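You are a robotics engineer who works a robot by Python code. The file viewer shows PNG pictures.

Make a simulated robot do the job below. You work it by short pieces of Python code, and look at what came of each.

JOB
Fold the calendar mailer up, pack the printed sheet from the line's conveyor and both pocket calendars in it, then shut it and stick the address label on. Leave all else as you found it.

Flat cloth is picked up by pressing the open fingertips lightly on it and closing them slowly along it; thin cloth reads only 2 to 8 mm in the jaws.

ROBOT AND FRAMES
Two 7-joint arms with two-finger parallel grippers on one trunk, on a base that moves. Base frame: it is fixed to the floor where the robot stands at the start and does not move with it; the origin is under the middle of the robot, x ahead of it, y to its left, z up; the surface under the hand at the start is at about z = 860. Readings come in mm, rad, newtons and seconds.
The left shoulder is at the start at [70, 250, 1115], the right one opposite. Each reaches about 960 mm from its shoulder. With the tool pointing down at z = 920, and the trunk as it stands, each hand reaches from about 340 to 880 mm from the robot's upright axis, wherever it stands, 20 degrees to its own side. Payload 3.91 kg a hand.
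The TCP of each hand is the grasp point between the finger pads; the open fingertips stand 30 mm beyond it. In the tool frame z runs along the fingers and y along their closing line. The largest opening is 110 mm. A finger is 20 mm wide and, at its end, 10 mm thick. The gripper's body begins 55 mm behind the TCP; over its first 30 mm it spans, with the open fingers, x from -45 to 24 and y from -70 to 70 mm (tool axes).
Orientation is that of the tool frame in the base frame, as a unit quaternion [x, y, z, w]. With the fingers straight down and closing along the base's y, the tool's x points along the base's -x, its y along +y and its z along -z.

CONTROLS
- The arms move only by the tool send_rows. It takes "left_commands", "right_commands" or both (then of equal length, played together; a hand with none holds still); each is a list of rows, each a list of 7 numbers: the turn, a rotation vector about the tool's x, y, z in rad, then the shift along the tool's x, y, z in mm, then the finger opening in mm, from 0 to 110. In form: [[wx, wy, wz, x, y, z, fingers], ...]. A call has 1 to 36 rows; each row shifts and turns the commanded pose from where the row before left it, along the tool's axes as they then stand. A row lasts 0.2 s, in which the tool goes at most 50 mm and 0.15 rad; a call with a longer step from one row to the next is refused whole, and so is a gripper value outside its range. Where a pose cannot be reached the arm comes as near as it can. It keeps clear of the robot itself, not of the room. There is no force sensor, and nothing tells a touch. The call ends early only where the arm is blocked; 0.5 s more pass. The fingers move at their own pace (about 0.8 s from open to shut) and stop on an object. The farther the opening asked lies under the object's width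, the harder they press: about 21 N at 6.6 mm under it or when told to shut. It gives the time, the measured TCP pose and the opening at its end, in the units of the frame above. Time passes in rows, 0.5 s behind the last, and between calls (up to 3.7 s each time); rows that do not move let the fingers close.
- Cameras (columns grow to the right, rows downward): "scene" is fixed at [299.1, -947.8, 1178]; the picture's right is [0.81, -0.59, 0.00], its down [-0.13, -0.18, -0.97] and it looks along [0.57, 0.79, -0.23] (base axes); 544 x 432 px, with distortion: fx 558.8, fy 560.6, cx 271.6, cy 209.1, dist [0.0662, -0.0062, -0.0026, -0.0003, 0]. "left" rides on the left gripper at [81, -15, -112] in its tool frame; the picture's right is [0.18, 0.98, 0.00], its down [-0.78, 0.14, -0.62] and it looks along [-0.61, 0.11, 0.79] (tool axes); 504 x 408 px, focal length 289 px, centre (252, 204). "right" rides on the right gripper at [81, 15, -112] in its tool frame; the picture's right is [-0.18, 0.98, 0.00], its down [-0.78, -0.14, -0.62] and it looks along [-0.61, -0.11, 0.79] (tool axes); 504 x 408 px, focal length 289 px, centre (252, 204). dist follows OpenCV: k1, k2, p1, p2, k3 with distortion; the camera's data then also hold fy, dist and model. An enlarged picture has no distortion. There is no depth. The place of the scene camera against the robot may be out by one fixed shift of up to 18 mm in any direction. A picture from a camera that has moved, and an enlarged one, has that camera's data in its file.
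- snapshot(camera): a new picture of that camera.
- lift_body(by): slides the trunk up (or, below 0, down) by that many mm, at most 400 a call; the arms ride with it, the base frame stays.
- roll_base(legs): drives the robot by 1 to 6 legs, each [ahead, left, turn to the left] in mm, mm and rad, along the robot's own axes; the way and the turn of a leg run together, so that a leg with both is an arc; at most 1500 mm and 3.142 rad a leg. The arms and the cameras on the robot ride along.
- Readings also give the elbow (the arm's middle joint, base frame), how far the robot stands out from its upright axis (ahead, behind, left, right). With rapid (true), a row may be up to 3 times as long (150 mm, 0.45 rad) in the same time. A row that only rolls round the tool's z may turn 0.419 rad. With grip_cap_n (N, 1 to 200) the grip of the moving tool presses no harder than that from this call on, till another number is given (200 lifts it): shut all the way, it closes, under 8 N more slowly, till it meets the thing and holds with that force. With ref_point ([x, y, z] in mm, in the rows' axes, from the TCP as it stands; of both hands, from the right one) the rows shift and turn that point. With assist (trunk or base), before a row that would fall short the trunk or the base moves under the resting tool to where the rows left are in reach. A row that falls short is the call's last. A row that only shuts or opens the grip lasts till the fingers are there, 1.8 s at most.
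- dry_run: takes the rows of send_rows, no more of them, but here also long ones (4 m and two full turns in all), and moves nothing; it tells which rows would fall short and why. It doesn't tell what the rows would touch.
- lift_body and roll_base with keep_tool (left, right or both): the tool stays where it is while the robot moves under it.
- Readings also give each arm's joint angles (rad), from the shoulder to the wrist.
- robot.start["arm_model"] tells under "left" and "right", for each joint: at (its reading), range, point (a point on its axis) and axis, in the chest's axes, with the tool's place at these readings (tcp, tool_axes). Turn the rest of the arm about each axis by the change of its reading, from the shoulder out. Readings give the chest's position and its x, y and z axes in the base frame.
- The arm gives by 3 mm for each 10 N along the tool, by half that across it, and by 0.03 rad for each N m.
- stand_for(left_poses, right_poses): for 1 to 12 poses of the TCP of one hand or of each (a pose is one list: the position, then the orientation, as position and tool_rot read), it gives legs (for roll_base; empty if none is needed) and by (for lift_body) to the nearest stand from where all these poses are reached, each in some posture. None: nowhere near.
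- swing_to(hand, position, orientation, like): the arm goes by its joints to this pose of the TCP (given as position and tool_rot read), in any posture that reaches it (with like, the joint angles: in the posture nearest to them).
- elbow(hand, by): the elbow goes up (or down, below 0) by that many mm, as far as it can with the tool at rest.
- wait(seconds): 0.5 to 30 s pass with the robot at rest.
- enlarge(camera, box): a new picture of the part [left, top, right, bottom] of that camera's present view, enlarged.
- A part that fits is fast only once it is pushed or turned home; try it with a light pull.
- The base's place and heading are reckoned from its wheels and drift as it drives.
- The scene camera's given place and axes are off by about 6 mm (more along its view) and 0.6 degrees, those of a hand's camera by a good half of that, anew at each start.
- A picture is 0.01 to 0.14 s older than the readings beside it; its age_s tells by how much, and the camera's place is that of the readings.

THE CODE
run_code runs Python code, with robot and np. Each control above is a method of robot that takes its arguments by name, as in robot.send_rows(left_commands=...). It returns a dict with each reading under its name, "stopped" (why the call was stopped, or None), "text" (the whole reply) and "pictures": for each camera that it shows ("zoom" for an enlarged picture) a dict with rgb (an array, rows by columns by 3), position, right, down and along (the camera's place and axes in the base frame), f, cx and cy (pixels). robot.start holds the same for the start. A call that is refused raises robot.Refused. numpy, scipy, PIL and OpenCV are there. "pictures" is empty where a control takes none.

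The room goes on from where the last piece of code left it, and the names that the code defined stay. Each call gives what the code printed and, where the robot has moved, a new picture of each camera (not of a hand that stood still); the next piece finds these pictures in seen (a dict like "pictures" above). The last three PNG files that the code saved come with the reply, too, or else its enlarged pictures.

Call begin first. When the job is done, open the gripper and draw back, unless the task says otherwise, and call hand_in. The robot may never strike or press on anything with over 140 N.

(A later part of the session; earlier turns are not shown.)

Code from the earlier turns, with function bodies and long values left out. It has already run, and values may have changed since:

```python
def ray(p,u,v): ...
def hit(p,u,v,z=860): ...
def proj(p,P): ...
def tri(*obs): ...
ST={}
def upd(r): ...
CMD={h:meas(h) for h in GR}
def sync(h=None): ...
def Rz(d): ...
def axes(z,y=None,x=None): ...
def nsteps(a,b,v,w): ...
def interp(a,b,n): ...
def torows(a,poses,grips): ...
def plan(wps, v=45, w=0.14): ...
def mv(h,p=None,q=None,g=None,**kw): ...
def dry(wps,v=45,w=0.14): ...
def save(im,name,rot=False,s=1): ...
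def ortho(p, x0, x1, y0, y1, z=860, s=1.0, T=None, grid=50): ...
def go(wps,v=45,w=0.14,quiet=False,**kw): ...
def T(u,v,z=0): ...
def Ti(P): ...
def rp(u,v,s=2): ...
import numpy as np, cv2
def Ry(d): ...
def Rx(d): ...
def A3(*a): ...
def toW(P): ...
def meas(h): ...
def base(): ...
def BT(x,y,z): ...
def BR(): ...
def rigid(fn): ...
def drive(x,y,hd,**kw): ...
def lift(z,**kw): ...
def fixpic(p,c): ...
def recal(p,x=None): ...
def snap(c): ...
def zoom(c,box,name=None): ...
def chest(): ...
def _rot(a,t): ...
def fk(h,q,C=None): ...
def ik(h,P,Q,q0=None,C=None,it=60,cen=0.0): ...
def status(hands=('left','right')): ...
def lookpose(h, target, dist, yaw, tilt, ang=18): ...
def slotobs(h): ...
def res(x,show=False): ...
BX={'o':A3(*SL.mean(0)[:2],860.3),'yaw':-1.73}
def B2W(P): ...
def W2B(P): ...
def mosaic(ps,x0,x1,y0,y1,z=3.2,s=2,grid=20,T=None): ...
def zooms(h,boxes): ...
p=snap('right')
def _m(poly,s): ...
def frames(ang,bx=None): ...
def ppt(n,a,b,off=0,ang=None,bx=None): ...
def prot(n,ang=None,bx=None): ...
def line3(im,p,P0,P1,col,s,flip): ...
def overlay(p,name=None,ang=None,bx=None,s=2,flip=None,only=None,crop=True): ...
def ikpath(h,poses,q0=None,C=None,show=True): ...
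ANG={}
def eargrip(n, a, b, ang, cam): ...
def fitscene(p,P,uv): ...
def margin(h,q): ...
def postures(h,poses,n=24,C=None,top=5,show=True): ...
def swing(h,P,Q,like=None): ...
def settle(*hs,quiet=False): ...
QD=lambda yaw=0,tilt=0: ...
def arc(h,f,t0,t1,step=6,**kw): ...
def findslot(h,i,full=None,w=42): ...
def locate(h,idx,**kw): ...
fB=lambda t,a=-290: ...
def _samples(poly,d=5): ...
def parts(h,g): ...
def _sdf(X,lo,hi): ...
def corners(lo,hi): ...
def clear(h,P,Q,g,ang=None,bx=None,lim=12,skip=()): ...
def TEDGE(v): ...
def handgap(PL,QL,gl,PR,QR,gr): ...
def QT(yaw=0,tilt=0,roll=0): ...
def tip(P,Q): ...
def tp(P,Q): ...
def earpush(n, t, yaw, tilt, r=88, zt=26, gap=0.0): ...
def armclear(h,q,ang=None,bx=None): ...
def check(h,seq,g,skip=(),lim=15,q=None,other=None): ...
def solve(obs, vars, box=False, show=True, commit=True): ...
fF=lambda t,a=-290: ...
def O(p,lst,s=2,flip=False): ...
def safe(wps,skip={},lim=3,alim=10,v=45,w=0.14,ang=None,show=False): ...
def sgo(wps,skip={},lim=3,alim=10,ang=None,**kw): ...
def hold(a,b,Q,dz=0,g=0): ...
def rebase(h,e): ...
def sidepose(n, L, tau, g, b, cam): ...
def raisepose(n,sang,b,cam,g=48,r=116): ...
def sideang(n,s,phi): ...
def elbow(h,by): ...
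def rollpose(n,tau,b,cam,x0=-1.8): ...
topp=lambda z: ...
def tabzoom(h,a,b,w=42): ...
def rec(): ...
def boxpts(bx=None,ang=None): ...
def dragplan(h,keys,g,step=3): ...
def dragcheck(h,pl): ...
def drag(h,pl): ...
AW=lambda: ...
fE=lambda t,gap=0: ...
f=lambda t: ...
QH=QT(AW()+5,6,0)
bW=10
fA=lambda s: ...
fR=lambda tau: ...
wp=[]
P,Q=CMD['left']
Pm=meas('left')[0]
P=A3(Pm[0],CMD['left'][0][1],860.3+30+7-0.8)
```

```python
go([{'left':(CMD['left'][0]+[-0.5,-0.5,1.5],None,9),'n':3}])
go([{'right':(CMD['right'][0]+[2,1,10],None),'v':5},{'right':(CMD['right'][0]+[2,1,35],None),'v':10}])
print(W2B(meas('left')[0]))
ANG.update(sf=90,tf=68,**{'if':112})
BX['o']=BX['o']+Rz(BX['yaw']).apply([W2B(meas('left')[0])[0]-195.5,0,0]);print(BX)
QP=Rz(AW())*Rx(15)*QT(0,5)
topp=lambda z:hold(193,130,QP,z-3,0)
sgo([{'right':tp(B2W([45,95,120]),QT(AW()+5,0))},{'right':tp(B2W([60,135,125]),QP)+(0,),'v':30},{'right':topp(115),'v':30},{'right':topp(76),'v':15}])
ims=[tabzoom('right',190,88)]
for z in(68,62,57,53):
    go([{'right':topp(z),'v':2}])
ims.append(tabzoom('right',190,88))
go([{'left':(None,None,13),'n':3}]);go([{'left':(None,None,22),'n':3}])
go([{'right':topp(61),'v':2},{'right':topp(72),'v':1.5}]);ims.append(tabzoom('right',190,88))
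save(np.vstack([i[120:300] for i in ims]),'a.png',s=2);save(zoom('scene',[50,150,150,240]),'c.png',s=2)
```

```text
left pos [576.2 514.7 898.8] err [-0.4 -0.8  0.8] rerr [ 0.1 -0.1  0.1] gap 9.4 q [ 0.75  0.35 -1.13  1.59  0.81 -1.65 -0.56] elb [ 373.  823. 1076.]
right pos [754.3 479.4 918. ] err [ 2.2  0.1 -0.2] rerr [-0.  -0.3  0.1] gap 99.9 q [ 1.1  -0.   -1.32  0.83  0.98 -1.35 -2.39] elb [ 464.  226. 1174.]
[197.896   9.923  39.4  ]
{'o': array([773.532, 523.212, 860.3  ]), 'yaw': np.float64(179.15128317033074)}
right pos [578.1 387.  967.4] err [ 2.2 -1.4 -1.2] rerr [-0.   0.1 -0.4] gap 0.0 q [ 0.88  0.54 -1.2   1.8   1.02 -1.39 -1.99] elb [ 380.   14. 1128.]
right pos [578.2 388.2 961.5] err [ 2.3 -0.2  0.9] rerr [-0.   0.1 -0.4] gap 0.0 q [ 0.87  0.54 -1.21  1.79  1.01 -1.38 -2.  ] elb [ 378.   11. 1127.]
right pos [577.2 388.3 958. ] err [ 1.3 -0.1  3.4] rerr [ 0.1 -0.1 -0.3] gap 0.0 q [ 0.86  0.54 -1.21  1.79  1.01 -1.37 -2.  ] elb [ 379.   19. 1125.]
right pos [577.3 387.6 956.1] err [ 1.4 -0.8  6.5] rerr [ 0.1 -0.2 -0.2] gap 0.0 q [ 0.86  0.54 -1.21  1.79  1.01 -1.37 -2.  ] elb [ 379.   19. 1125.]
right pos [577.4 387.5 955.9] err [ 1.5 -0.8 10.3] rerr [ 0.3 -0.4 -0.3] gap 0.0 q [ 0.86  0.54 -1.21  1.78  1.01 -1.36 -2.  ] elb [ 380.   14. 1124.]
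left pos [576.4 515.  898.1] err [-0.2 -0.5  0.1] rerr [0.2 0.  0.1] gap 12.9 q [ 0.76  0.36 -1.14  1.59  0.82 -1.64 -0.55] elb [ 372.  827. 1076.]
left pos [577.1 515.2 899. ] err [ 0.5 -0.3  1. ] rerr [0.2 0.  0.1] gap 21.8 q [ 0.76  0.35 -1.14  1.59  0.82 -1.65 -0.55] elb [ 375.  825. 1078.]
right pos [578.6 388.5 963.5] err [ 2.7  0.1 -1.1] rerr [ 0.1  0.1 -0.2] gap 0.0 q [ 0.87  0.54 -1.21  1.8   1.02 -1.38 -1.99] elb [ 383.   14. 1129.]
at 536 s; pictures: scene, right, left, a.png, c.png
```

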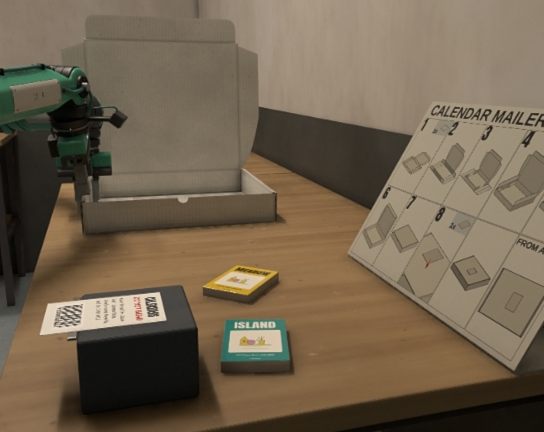

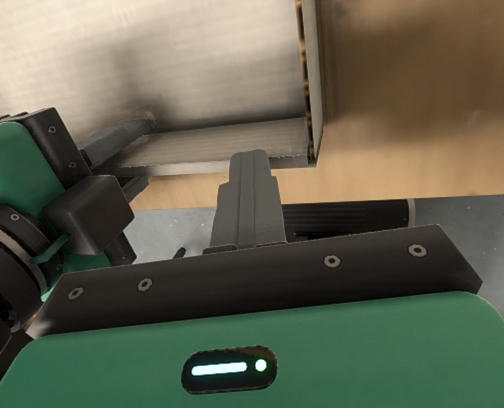

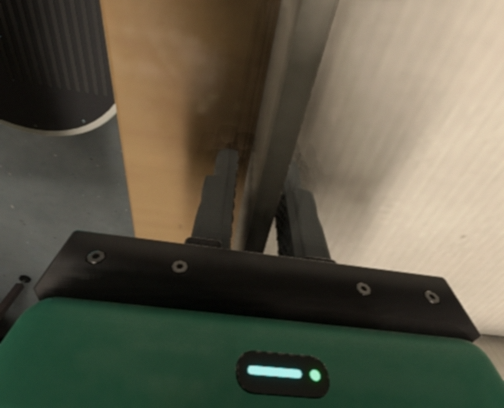

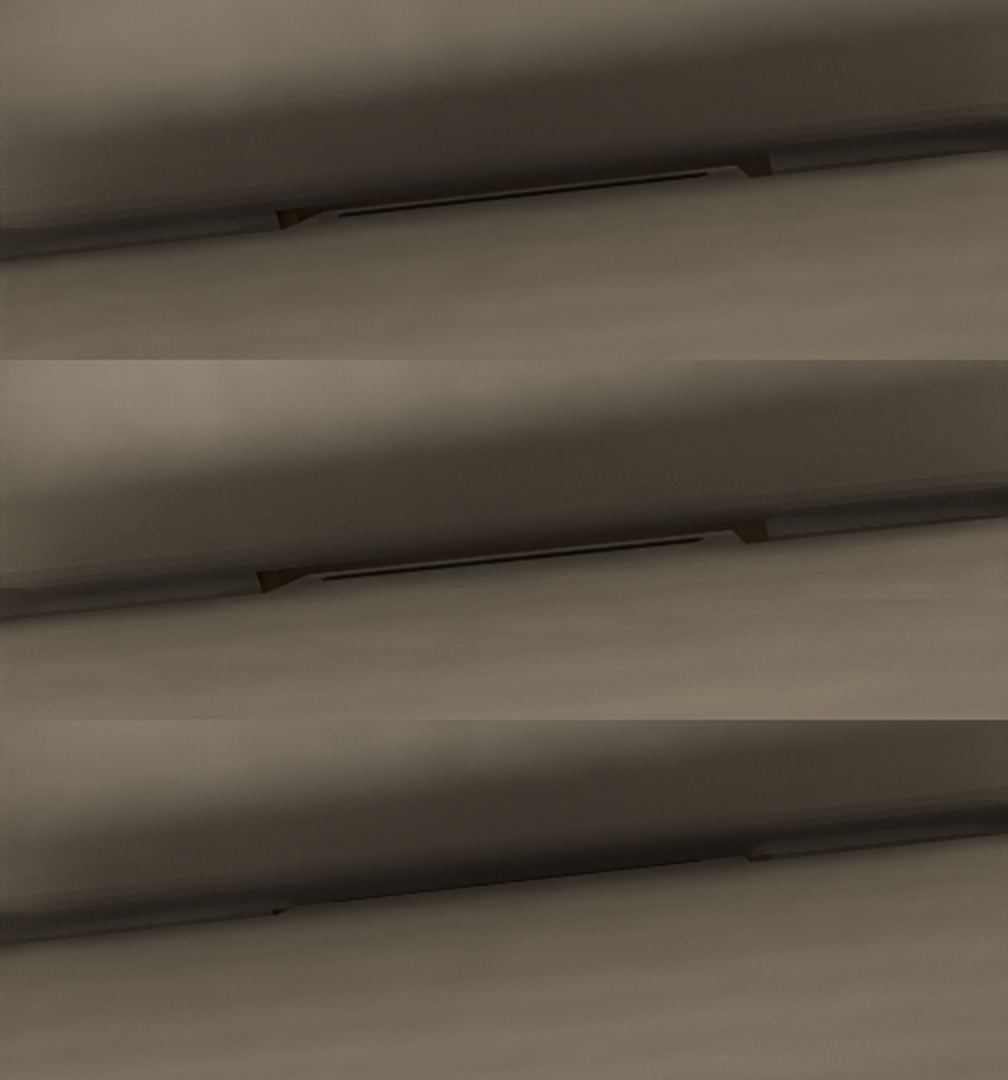

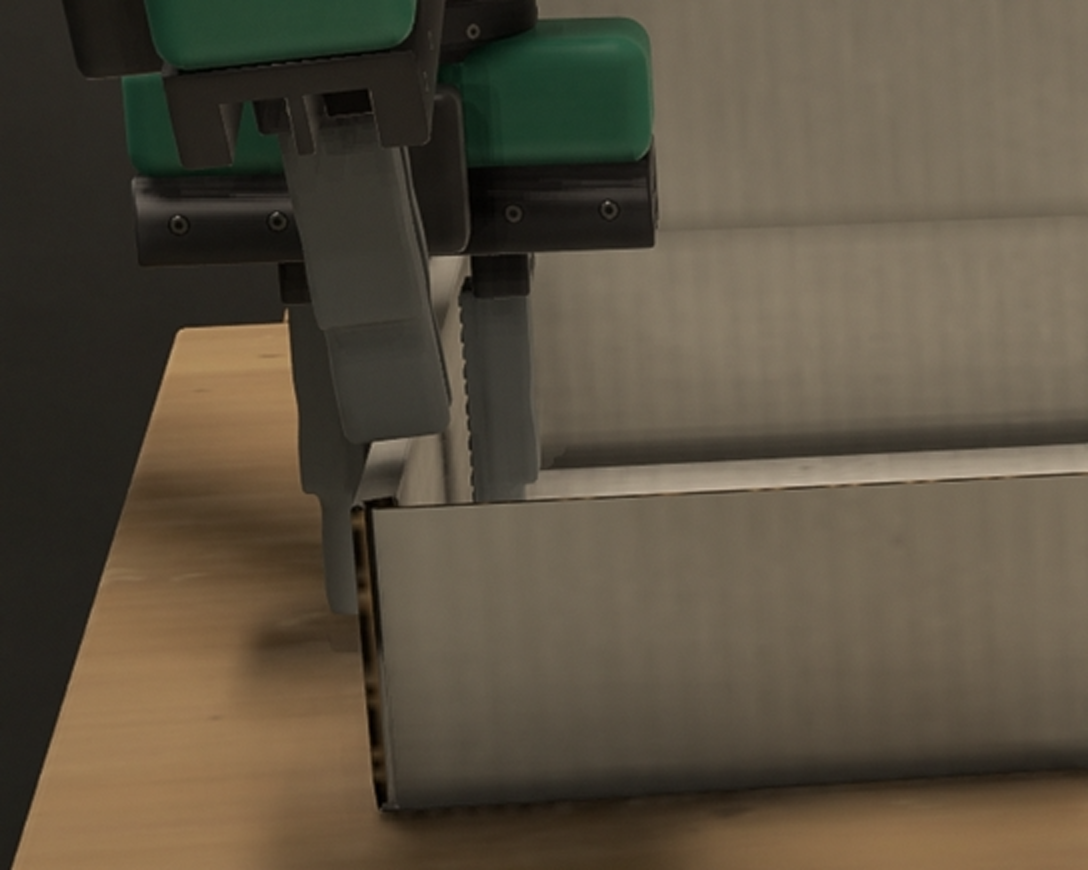

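```python
ANG.update(sf=89.5,tf=88,**{'if':92})
rebase('right',[2,0,-1])
go([{'right':topp(130),'v':30},{'right':([500,170,1120],QT(15,25),110)}])
P,Q=CMD['left']
go([{'left':(P+[0,0,12],Q,22),'v':5},{'left':(None,None,0)},{'left':(P+[0,0,13],Q,0)}])
pl=dragplan('left',[(760,520,135),(700,520,91)],0,step=2.2)
dragcheck('left',pl)
drag('left',pl)
overlay(snap('scene'),'a.png');
```

```text
right pos [ 496.3  169.6 1119.7] err [-3.7 -0.4 -0.3] rerr [ 0.1 -0.2  0.1] gap 110.1 q [ 0.94  1.24 -1.07  2.4   1.04 -1.35 -2.28] elb [ 230. -170. 1271.]
left pos [577.5 514.4 912.7] err [ 0.8 -1.   1.7] rerr [-0.1  0.1  0.1] gap 9.0 q [ 0.77  0.36 -1.13  1.62  0.84 -1.67 -0.54] elb [ 374.  828. 1080.]
0 [576. 523. 911.] [ 0.78  0.38 -1.15  1.62  0.86 -1.64 -0.57] 0 (21, 'lf') other {} (407, 'sf')
5 [576. 558. 911.] [ 0.86  0.49 -1.26  1.66  0.95 -1.56 -0.74] 0 (51, 'lf') other {} (420, 'sf')
10 [582. 592. 911.] [ 0.92  0.57 -1.34  1.67  1.03 -1.48 -0.94] 0 (84, 'lf') other {} (441, 'sf')
15 [595. 623. 911.] [ 0.98  0.63 -1.4   1.65  1.08 -1.42 -1.16] 0 (114, 'lf') other {} (454, 'front')
20 [613. 652. 911.] [ 1.02  0.66 -1.43  1.6   1.13 -1.38 -1.41] 0 (129, 'tf') other {} (456, 'front')
25 [626. 677. 911.] [ 1.05  0.69 -1.46  1.56  1.17 -1.34 -1.66] 0 (129, 'tf') other {} (439, 'front')
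30 [643. 697. 911.] [ 1.08  0.7  -1.48  1.5   1.21 -1.32 -1.92] 0 (129, 'tf') other {} (410, 'sn')
35 [664. 710. 911.] [ 1.11  0.69 -1.5   1.42  1.25 -1.3  -2.17] 0 (129, 'tf') other {} (387, 'sn')
40 [686. 717. 911.] [ 1.14  0.66 -1.52  1.33  1.28 -1.28 -2.42] 0 (129, 'tf') other {} (377, 'sn')
swept [496. 261. 862.] [1067.  824. 1307.]
left pos [686.3 716.  912.7] err [ 0.4 -0.5  1.7] rerr [-0.   0.2  0.1] gap 9.0 q [ 0.98  0.64 -1.25  1.35  1.13 -1.42 -2.46] elb [ 386.  929. 1170.]
at 551 s; pictures: scene, right, left, a.png
```

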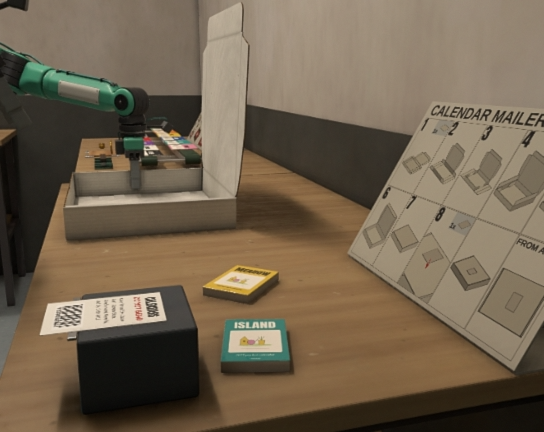

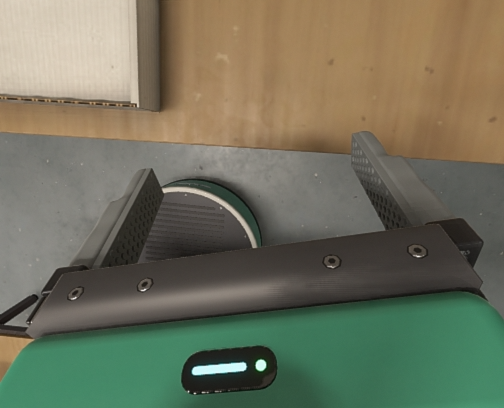

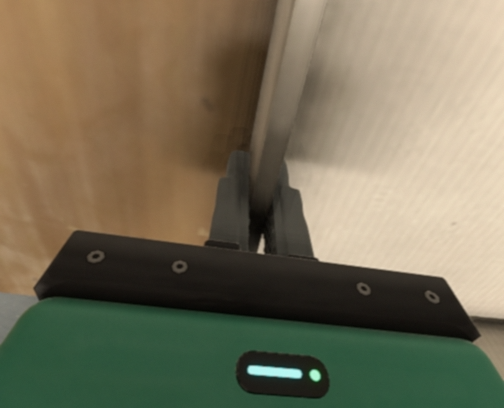

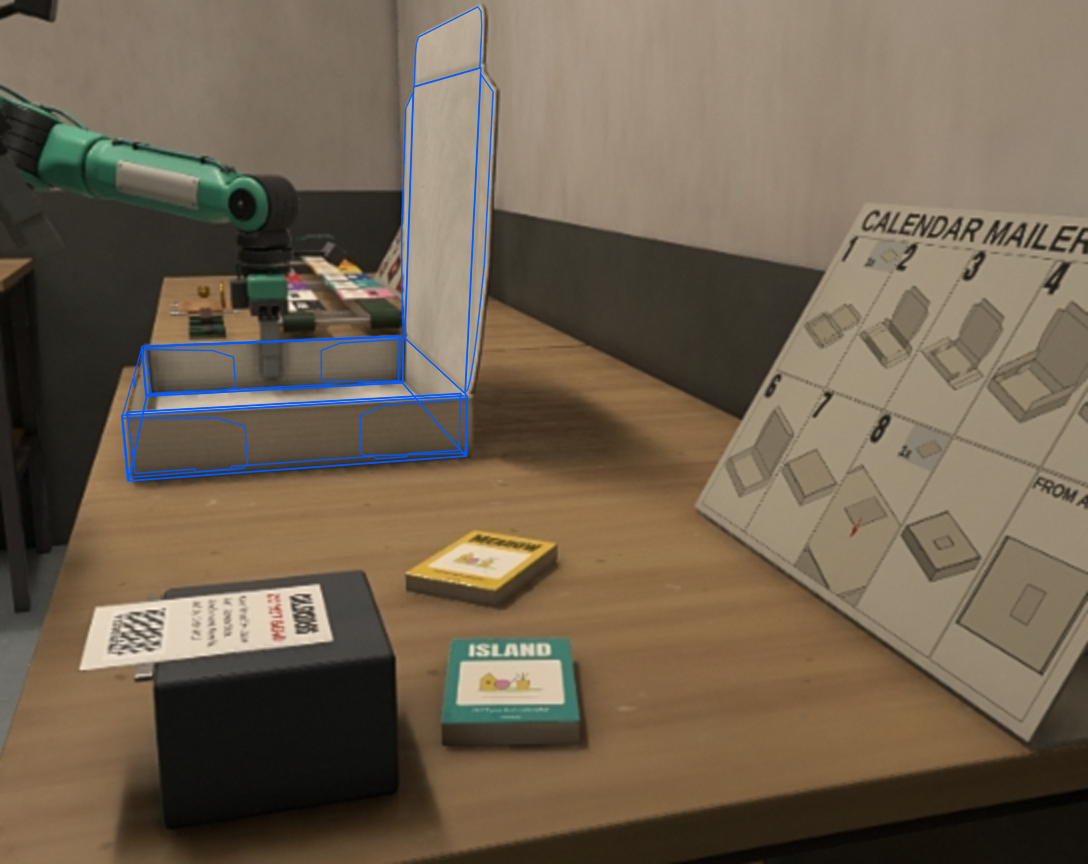

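```python
P,Q=CMD['left']
rebase('left',[0.5,-0.5,1.5]);rebase('right',[-2,0,0])
FW=lambda: BX['yaw']-90
QP=QT(FW(),8)
topn=lambda z,b=0:hold(-194,b,QP,z-3,0)
sgo([{'left':(None,None,36)},{'left':(P+[0,0,90],Q),'v':25},{'left':tp(B2W([0,60,120]),QT(FW()-65,55))+(110,),'right':topn(150)},{'right':topn(80),'v':20}],skip={'left':['sf','tf','if']})
pL=snap('left');overlay(pL,'a.png',flip=False);pR=snap('right');overlay(pR,'b.png',flip=False)
save(np.vstack([tabzoom('left',-190,88)[100:300],tabzoom('left',-190,-88)[100:300]]),'c.png',s=2)
```

```text
left pos [629.3 540.5 996.2] err [ 0.  -0.5 -1.3] rerr [-0.2  0.  -0.1] gap 109.9 q [ 1.4   0.75 -2.    1.79  1.19 -0.1  -3.02] elb [ 403.  965. 1289.]
right pos [700.8 324.8 973.1] err [ 1.6 -1.2  1.7] rerr [-0.  -0.1  0.2] gap 0.0 q [ 1.04  0.45 -1.23  1.44  0.98 -1.49 -2.26] elb [ 426.   46. 1171.]
Traceback (most recent call last):
  File "code93", line 8, in <module>
    save(np.vstack([tabzoom('left',-190,88)[100:300],tabzoom('left',-190,-88)[100:300]]),'c.png',s=2)
                                                     ~~~~~~~^^^^^^^^^^^^^^^^^
  File "code73", line 2, in tabzoom
    p=snap(h);u,v=proj(p,B2W([a,b,5]))[0];return zoom(h,[u-w,v-w*.81,u+w,v+w*.81])['rgb']
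                                                 ~~~~^^^^^^^^^^^^^^^^^^^^^^^^^^^^^
Refused: -14 is not a number from 0 to 408
at 556 s; pictures: scene, right, left, a.png, b.png
```

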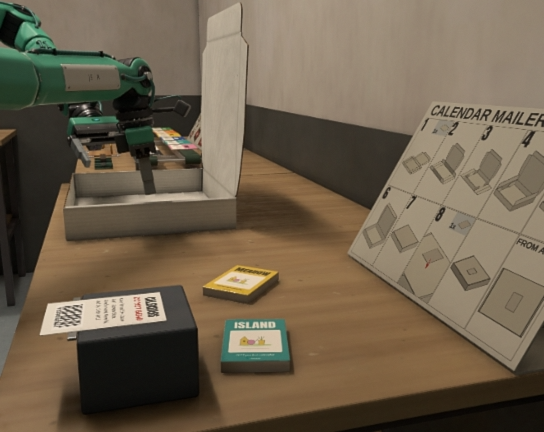

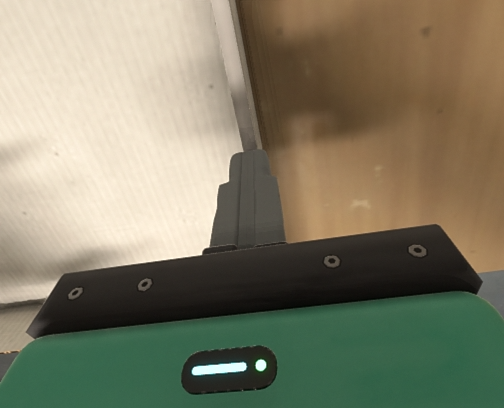

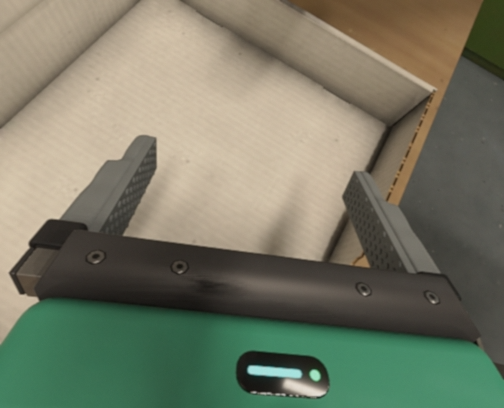

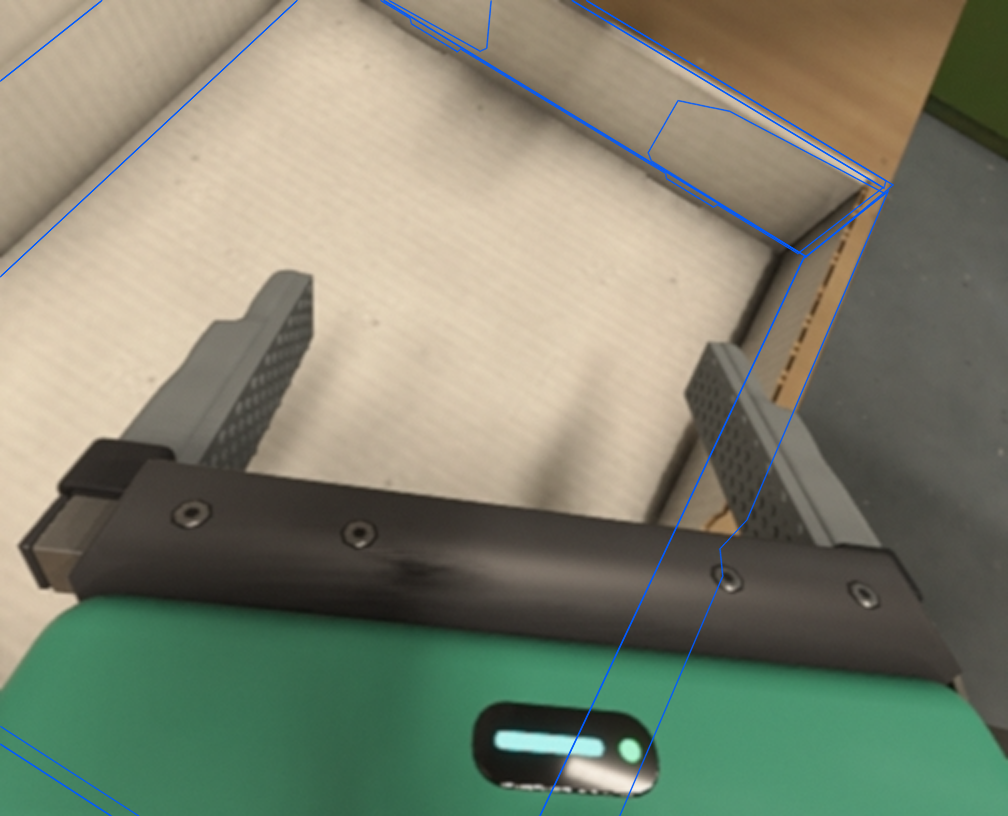

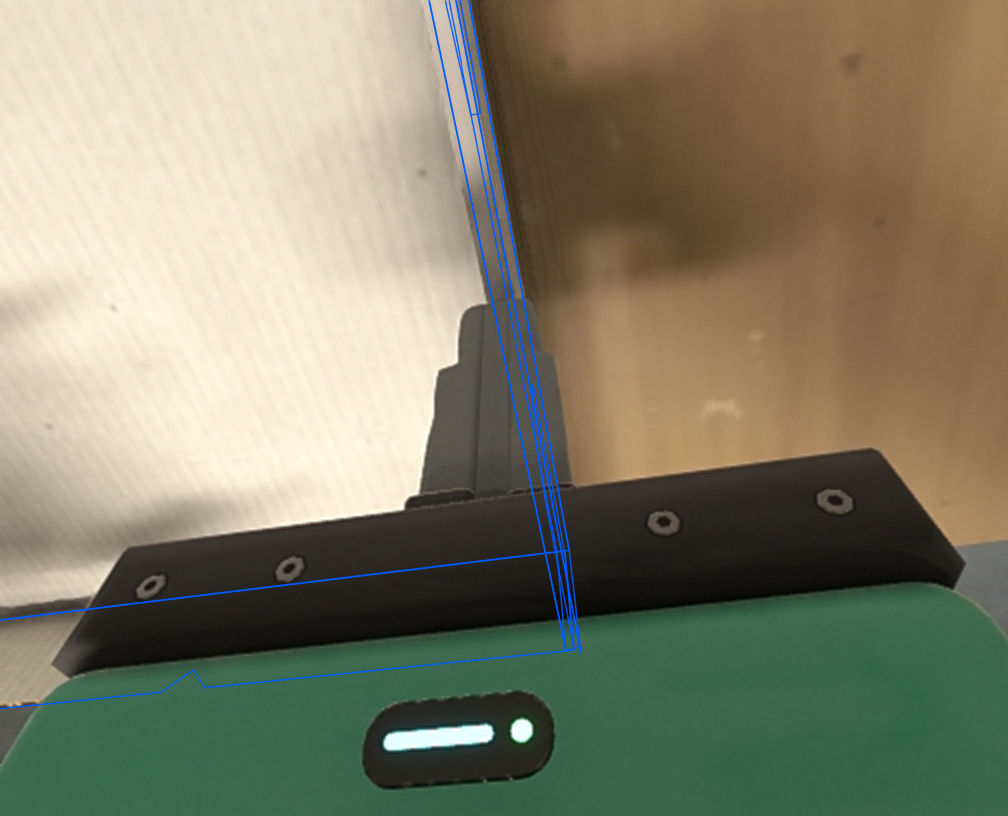

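```python
def tz(): return zoom('left',[295,60,379,128])['rgb'][90:320]
ims=[tz()]
go([{'right':topn(68),'v':5},{'right':topn(54),'v':2}]);ims.append(tz())
P,Q=CMD['right']
for d in(2.5,-2.5,0):
    go([{'right':(P+[0,d,0],Q),'v':1}]);ims.append(tz())
go([{'right':topn(75),'v':3}]);ims.append(tz())
save(np.vstack([np.hstack(ims[i:i+2]) for i in(0,2,4)]),'a.png',s=1.4)
```

```text
right pos [700.8 325.9 957.8] err [ 1.6 -0.  12.4] rerr [ 0.1 -0.4  0.2] gap 0.0 q [ 1.02  0.44 -1.24  1.41  0.96 -1.46 -2.27] elb [ 424.   48. 1164.]
right pos [700.8 326.2 957.7] err [ 1.6 -2.3 12.3] rerr [-0.  -0.3  0.2] gap 0.0 q [ 1.02  0.44 -1.24  1.4   0.96 -1.46 -2.27] elb [ 425.   52. 1161.]
right pos [700.8 324.7 957.3] err [ 1.6  1.2 11.9] rerr [ 0.1 -0.2  0.3] gap 0.0 q [ 1.02  0.45 -1.24  1.41  0.96 -1.46 -2.27] elb [ 424.   48. 1162.]
right pos [701.5 327.4 956.4] err [ 2.3  1.4 11. ] rerr [ 0.1 -0.2  0.3] gap 0.0 q [ 1.02  0.44 -1.24  1.41  0.96 -1.46 -2.27] elb [ 425.   49. 1161.]
right pos [699.5 324.4 969. ] err [ 0.3 -1.5  2.6] rerr [-0.  -0.1  0.1] gap 0.0 q [ 1.03  0.45 -1.24  1.44  0.97 -1.48 -2.26] elb [ 423.   45. 1166.]
at 563 s; pictures: scene, right, a.png
```

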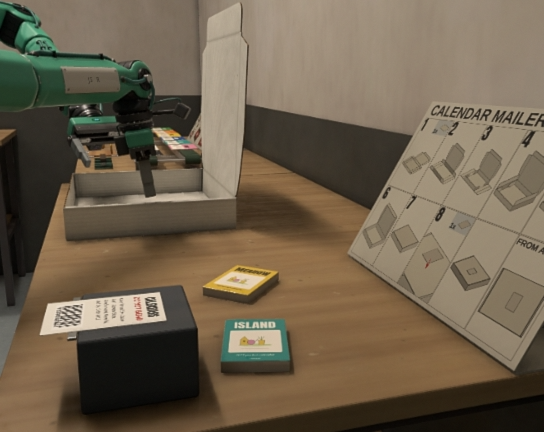

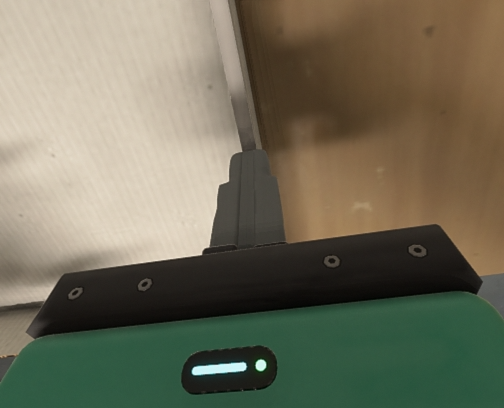

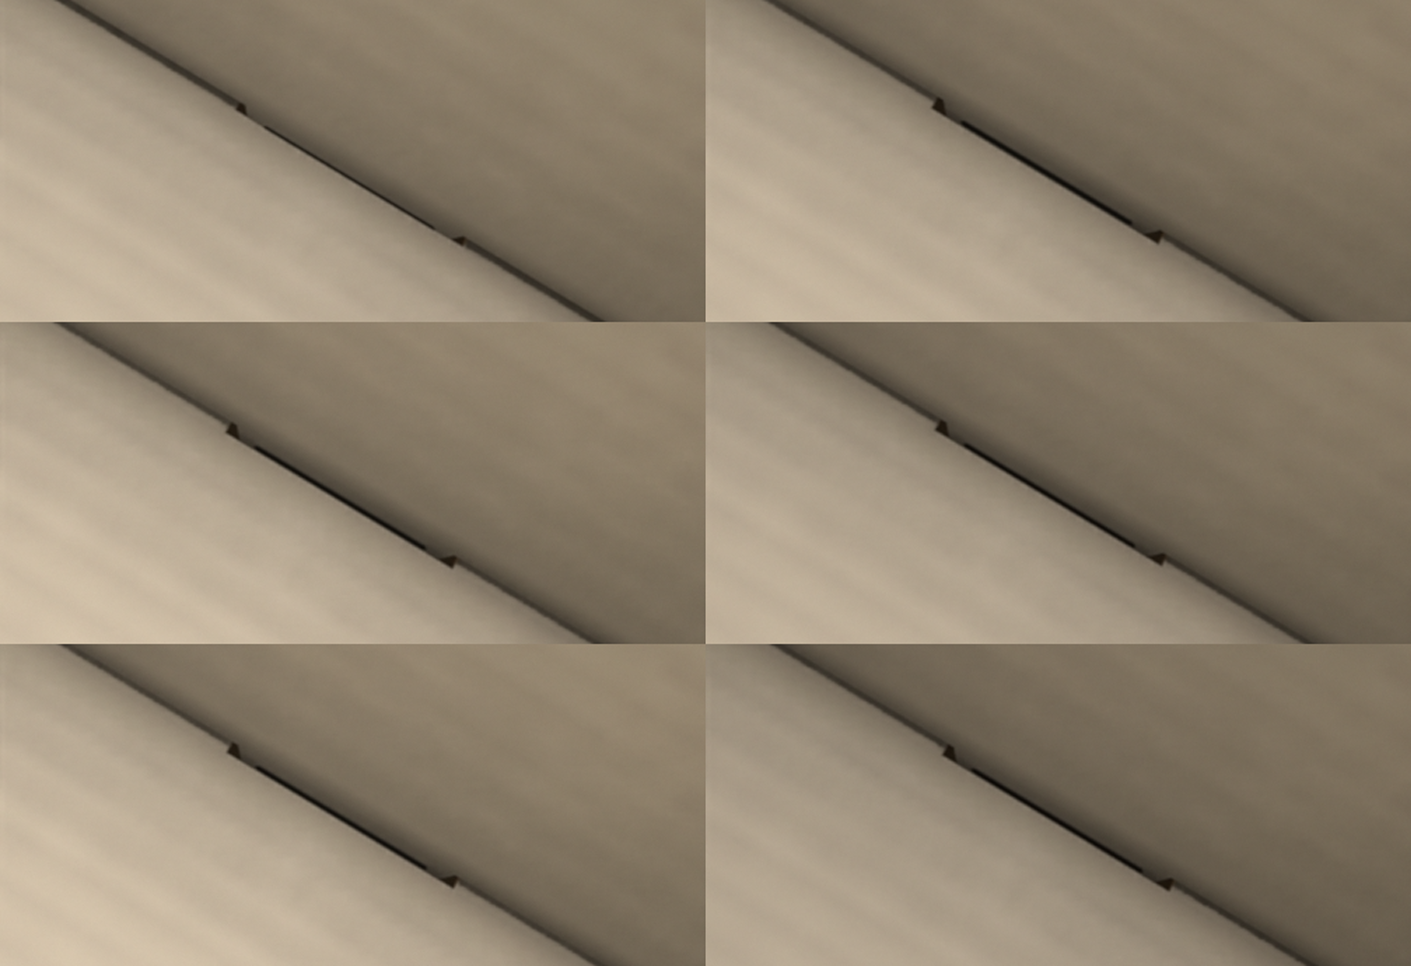

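```python
ims=[tz()]
topn=lambda z,b=0,a=-194:hold(a,b,QP,z-3,0)
go([{'right':topn(70,0,-190),'v':5},{'right':topn(56,0,-190),'v':2}]);ims.append(tz())
go([{'right':topn(52,0,-190),'v':1}]);ims.append(tz())
go([{'right':topn(48,0,-190),'v':1}]);ims.append(tz())
go([{'right':topn(48,0,-187),'v':1}]);ims.append(tz())
go([{'right':topn(76,0,-190),'v':3}]);ims.append(tz())
save(np.vstack([np.hstack(ims[i:i+2]) for i in(0,2,4)]),'a.png',s=1.4)
```

```text
right pos [701.6 330.1 957.1] err [2.5 0.1 9.7] rerr [ 0.1 -0.2  0.1] gap 0.0 q [ 1.02  0.44 -1.24  1.41  0.96 -1.46 -2.26] elb [ 426.   53. 1160.]
right pos [701.7 330.1 956.9] err [ 2.6  0.2 13.5] rerr [-0.  -0.3  0.1] gap 0.0 q [ 1.02  0.43 -1.24  1.4   0.96 -1.46 -2.26] elb [ 424.   54. 1159.]
right pos [699.4 329.6 956.7] err [ 0.2 -0.4 17.3] rerr [-0.  -0.3  0.2] gap 0.0 q [ 1.02  0.43 -1.24  1.4   0.96 -1.46 -2.27] elb [ 427.   53. 1162.]
right pos [699.4 329.7 956.5] err [ 0.3 -3.3 17.1] rerr [-0.3 -0.1  0.1] gap 0.0 q [ 1.02  0.43 -1.24  1.39  0.96 -1.47 -2.27] elb [ 425.   56. 1162.]
right pos [701.1 329.4 967.8] err [ 2.  -0.6  0.4] rerr [-0.  -0.1  0.1] gap 0.0 q [ 1.03  0.44 -1.24  1.43  0.97 -1.49 -2.25] elb [ 423.   50. 1166.]
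at 571 s; pictures: scene, right, a.png
```

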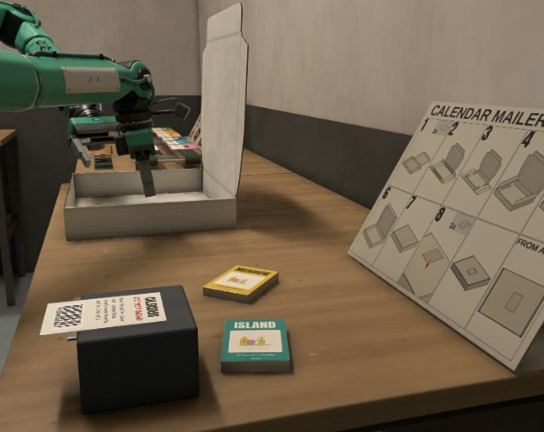

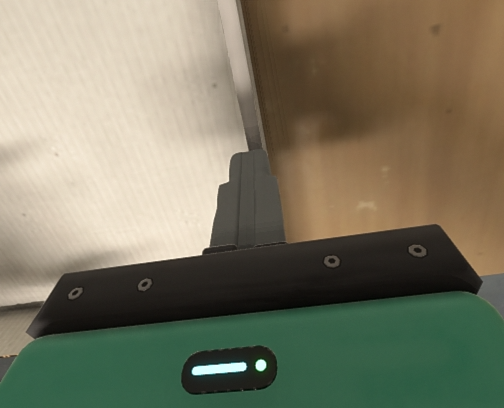

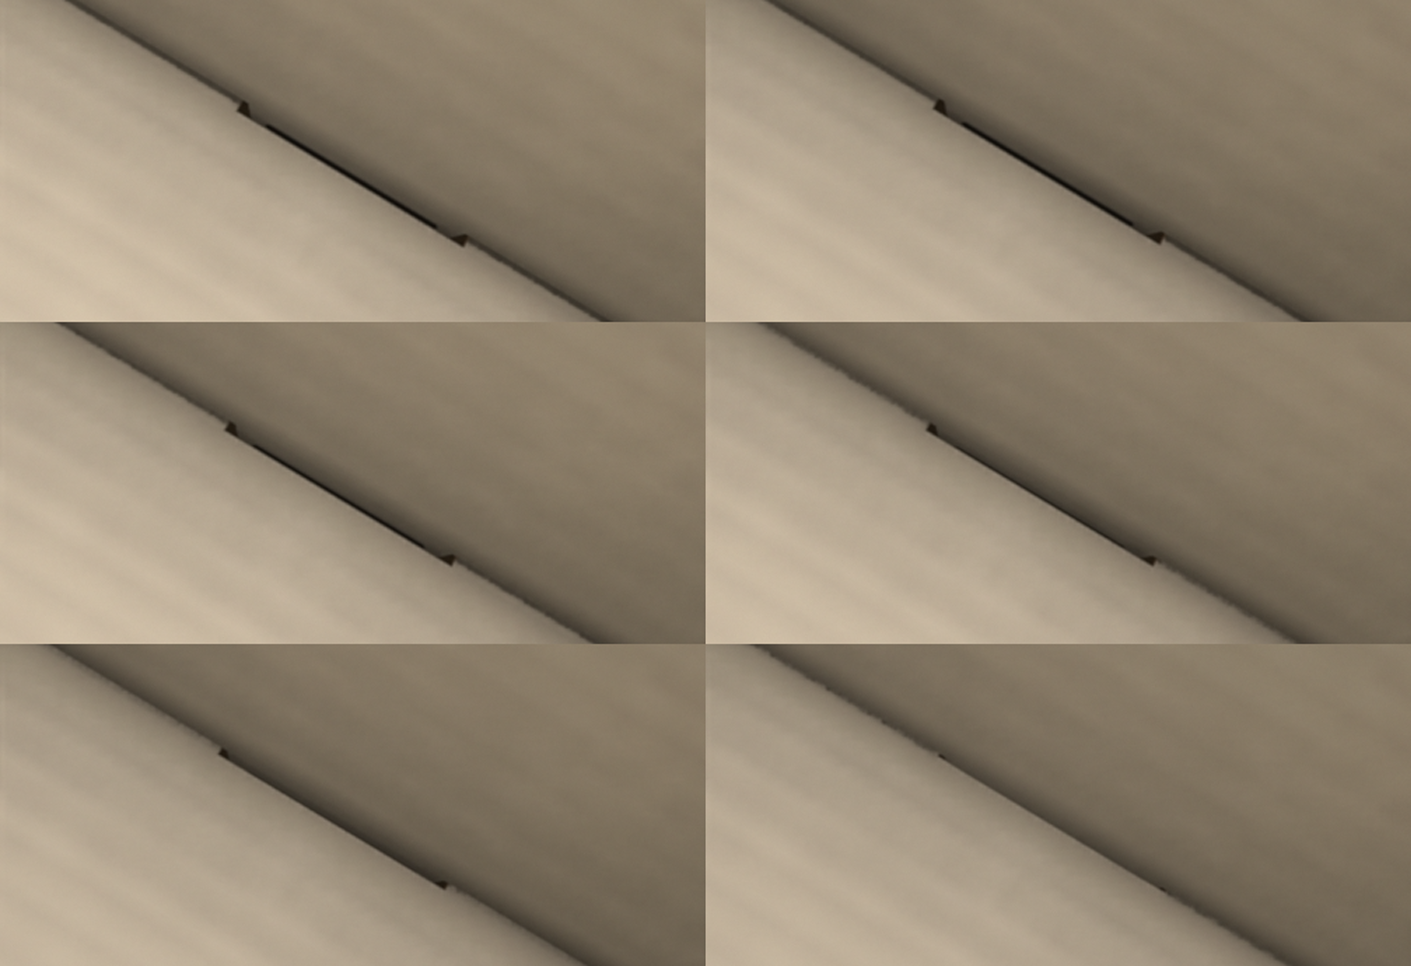

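```python
sgo([{'right':topn(140,0,-190),'left':tp(B2W([120,120,200]),QT(FW()-30,40))},{'left':([520,800,1100],QT(0,25))},{'right':tp(B2W([-30,60,130]),QT(FW()+55,60))+(110,)}])
pR=snap('right');overlay(pR,'a.png',flip=False)
def tabzoom(h,a,b,w=42):
    p=snap(h);u,v=proj(p,B2W([a,b,5]))[0];u=np.clip(u,w,504-w);v=np.clip(v,w*.81+1,408-w);return zoom(h,[u-w,v-w*.81,u+w,v+w*.81])['rgb']
save(np.hstack([tabzoom('right',190,88),tabzoom('right',190,-88)]),'c.png',s=1.4)
```

```text
left pos [ 518.9  800.7 1099.2] err [-1.1  0.7 -0.8] rerr [-0.1  0.2  0. ] gap 109.9 q [ 1.32  1.35 -1.54  2.3   1.   -1.22 -2.08] elb [ 209. 1086. 1322.]
right pos [ 628.6  467.5 1005.3] err [ 2.6  0.1 -0. ] rerr [-0.  -0.1  0. ] gap 109.9 q [ 0.88  0.59 -1.36  1.81  0.62 -0.5  -2.72] elb [ 374.   -1. 1135.]
at 576 s; pictures: scene, right, left, a.png, c.png
```

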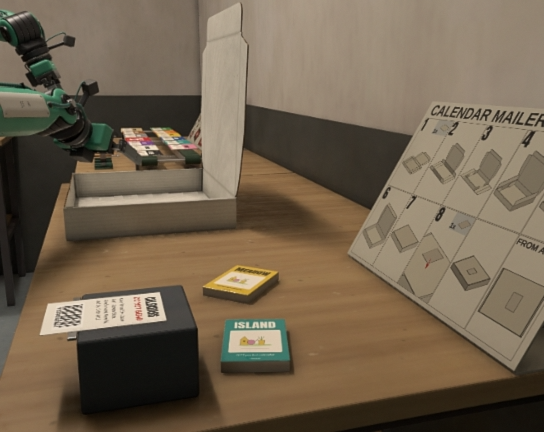

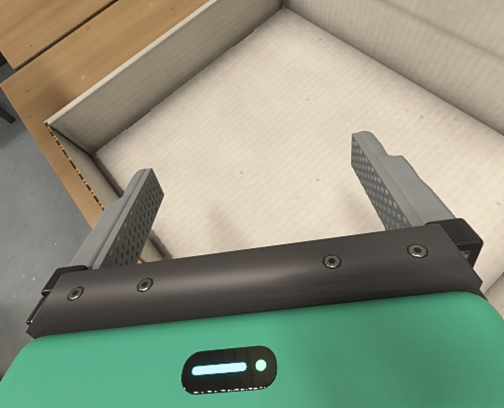

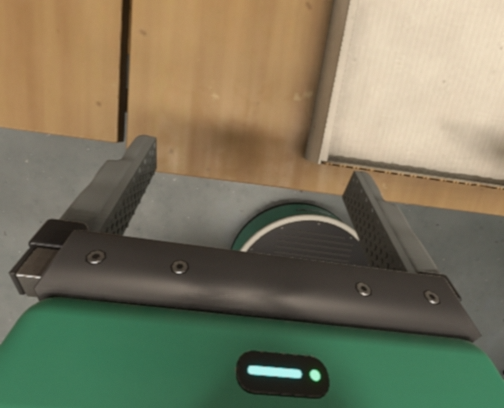

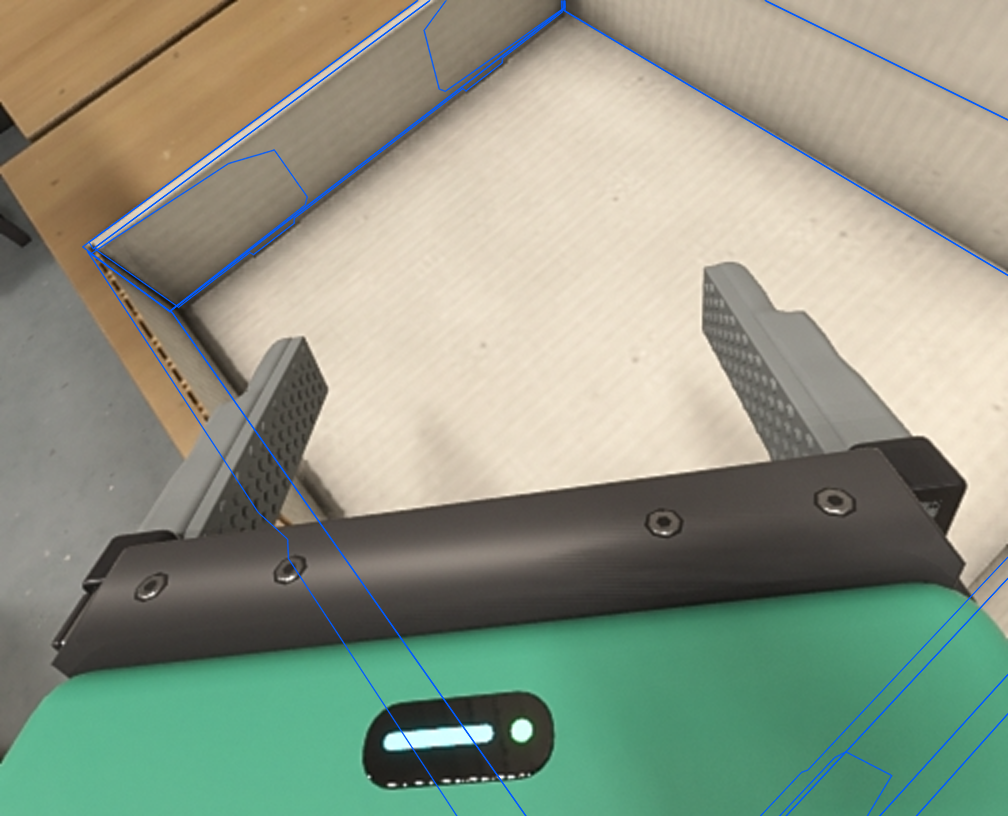

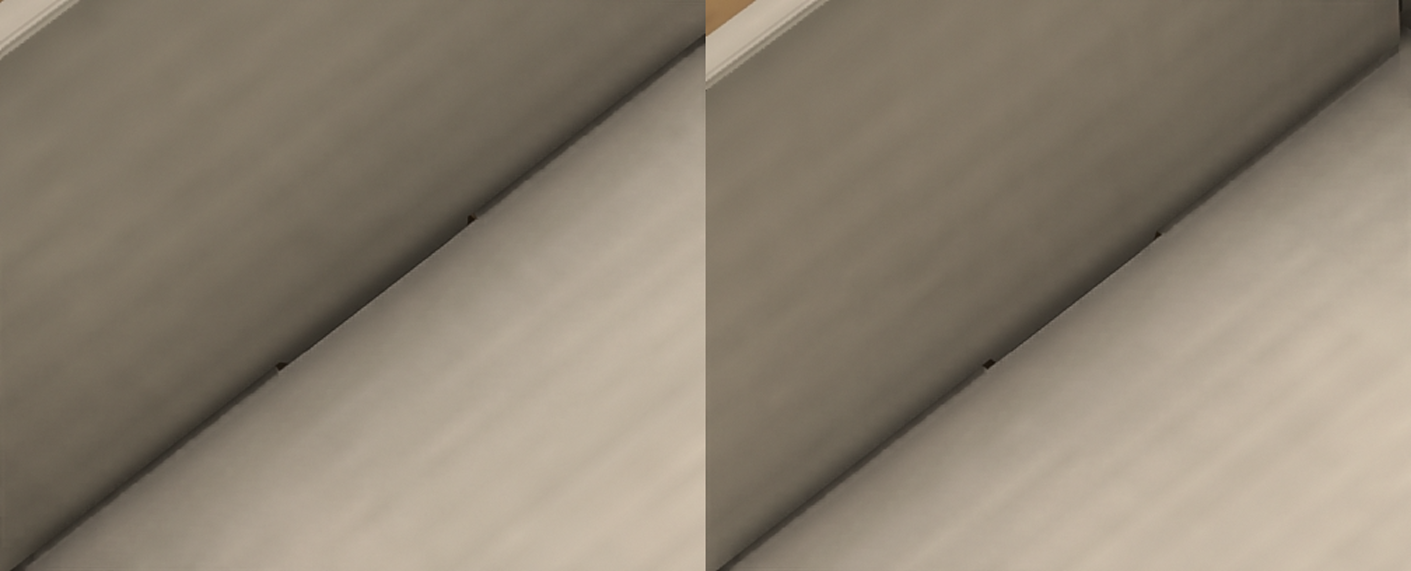

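```python
import inspect
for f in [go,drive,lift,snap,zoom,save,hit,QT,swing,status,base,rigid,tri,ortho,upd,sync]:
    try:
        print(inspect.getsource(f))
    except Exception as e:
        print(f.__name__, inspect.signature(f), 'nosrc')
status()
p=snap('scene'); save(p,'s0')
```

```text
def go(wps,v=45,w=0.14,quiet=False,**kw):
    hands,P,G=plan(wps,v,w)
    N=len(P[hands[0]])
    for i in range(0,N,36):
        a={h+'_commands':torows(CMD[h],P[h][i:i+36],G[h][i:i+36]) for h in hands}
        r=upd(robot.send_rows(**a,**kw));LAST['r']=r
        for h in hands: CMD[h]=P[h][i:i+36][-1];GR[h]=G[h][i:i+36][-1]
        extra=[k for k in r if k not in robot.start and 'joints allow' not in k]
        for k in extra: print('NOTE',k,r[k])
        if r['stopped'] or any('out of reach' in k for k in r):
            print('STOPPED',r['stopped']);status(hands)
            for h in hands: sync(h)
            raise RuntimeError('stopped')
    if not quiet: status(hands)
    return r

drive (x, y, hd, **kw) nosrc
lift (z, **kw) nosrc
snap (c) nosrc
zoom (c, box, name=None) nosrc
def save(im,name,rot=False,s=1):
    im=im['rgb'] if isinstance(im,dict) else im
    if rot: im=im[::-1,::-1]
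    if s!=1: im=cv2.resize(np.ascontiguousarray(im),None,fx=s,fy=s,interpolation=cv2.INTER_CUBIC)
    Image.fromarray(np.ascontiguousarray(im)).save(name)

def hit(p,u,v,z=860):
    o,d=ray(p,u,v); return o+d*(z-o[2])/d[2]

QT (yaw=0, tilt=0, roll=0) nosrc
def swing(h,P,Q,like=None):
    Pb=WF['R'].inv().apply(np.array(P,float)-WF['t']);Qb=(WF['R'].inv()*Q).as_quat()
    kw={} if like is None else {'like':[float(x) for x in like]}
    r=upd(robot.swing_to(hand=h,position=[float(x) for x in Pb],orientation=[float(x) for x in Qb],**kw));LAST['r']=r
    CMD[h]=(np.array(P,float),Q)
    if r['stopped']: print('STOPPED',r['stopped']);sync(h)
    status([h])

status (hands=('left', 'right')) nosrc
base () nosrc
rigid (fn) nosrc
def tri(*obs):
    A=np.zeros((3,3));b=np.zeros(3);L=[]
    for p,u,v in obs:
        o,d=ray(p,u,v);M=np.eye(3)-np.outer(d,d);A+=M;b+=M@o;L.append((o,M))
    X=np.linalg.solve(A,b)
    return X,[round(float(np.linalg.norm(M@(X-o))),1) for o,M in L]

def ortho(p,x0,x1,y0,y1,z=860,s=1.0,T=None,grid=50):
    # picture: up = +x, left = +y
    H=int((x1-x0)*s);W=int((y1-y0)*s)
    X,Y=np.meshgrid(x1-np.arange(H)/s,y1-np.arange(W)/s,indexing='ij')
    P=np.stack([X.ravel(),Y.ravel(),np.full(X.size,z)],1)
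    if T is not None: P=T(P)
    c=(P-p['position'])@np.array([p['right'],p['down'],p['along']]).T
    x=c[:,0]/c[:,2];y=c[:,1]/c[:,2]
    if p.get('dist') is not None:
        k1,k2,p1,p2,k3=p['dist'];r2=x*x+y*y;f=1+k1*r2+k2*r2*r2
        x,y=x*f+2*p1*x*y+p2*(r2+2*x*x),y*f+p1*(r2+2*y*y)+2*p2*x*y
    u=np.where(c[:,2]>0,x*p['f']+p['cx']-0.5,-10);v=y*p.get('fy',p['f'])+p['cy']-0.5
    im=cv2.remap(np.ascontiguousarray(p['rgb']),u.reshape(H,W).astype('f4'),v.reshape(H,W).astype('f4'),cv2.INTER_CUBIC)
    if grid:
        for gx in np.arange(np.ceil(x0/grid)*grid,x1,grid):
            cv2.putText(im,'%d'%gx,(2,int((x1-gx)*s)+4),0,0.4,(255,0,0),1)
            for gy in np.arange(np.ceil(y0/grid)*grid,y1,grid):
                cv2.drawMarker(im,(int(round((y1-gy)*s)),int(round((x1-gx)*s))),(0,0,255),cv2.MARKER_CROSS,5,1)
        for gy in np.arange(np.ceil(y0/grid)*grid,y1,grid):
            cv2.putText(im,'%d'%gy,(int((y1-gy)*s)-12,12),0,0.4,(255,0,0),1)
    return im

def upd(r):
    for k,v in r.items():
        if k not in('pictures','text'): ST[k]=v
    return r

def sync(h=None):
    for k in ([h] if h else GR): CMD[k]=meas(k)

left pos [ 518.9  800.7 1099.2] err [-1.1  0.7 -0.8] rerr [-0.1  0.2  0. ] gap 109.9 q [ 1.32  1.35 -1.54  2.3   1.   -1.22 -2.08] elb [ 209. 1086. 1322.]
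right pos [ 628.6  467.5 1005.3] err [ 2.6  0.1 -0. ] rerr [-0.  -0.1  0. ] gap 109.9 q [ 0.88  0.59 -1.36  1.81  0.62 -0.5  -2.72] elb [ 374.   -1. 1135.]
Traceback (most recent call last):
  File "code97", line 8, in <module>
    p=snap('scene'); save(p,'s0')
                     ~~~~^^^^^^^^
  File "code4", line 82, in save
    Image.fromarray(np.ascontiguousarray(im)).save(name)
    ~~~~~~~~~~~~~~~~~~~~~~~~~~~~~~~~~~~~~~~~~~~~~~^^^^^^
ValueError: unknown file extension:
at 576 s; pictures: none, as the robot has not moved
```

```python
p=snap('scene'); save(p,'s0.png',s=2)
p=snap('right'); save(p,'r0.png',s=2)
print(base(), ST.keys())
print({k:ST[k] for k in ST if k not in ('arm_model',)})
print(np.round(p['position']), BX)
```

```text
[ 36.167 455.862   0.233] dict_keys(['stopped', 'clock', 'left_position', 'left_tool_rot', 'left_finger_gap', 'left_joint angles', 'left_elbow', 'right_position', 'right_tool_rot', 'right_finger_gap', 'right_joint angles', 'right_elbow', 'trunk travel left (down, up)', 'robot x, y, heading', 'stands out', 'chest position', 'chest axes', "left joints allow a turn about the tool's z of", "right joints allow a turn about the tool's z of", 'left hand out of reach, approached as far as the arm can', 'right hand out of reach, approached as far as the arm can', 'taken'])
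{'stopped': None, 'clock': 575.5, 'left_position': [761.5, 574.9, 1099.2], 'left_tool_rot': [0.962, -0.169, 0.211, 0.038], 'left_finger_gap': 109.9, 'left_joint angles': [1.321, 1.346, -1.541, 2.3, 1.005, -1.215, -2.084], 'left_elbow': [567.8, 949.5, 1322.2], 'right_position': [750.6, 224.3, 1005.3], 'right_tool_rot': [0.823, 0.268, 0.476, -0.154], 'right_finger_gap': 109.9, 'right_joint angles': [0.885, 0.593, -1.361, 1.808, 0.618, -0.501, -2.724], 'right_elbow': [350.8, -128.4, 1135.3], 'trunk travel left (down, up)': [-784.0, 156.0], 'robot x, y, heading': [189.9, 416.0, -0.345], 'stands out': [663.0, 290.0, 709.0, 531.0], 'chest position': [192.8, 413.3, 1348.9], 'chest axes': [[0.94, -0.3411, -0.0032], [0.3411, 0.94, -0.0009], [0.0033, -0.0002, 1.0]], "left joints allow a turn about the tool's z of": [0.873, -5.061], "right joints allow a turn about the tool's z of": [3.84, -2.443], 'left hand out of reach, approached as far as the arm can': 'row 1', 'right hand out of reach, approached as far as the arm can': 'row 3 (row 3: joint 7 at its end (1 is at the shoulder); short by 3.0 mm and 0.035 rad)', 'taken': ''}
[ 608.  408. 1135.] {'o': array([700. , 520. , 860.3]), 'yaw': np.float64(91.0)}
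at 576 s; pictures: s0.png, r0.png
```

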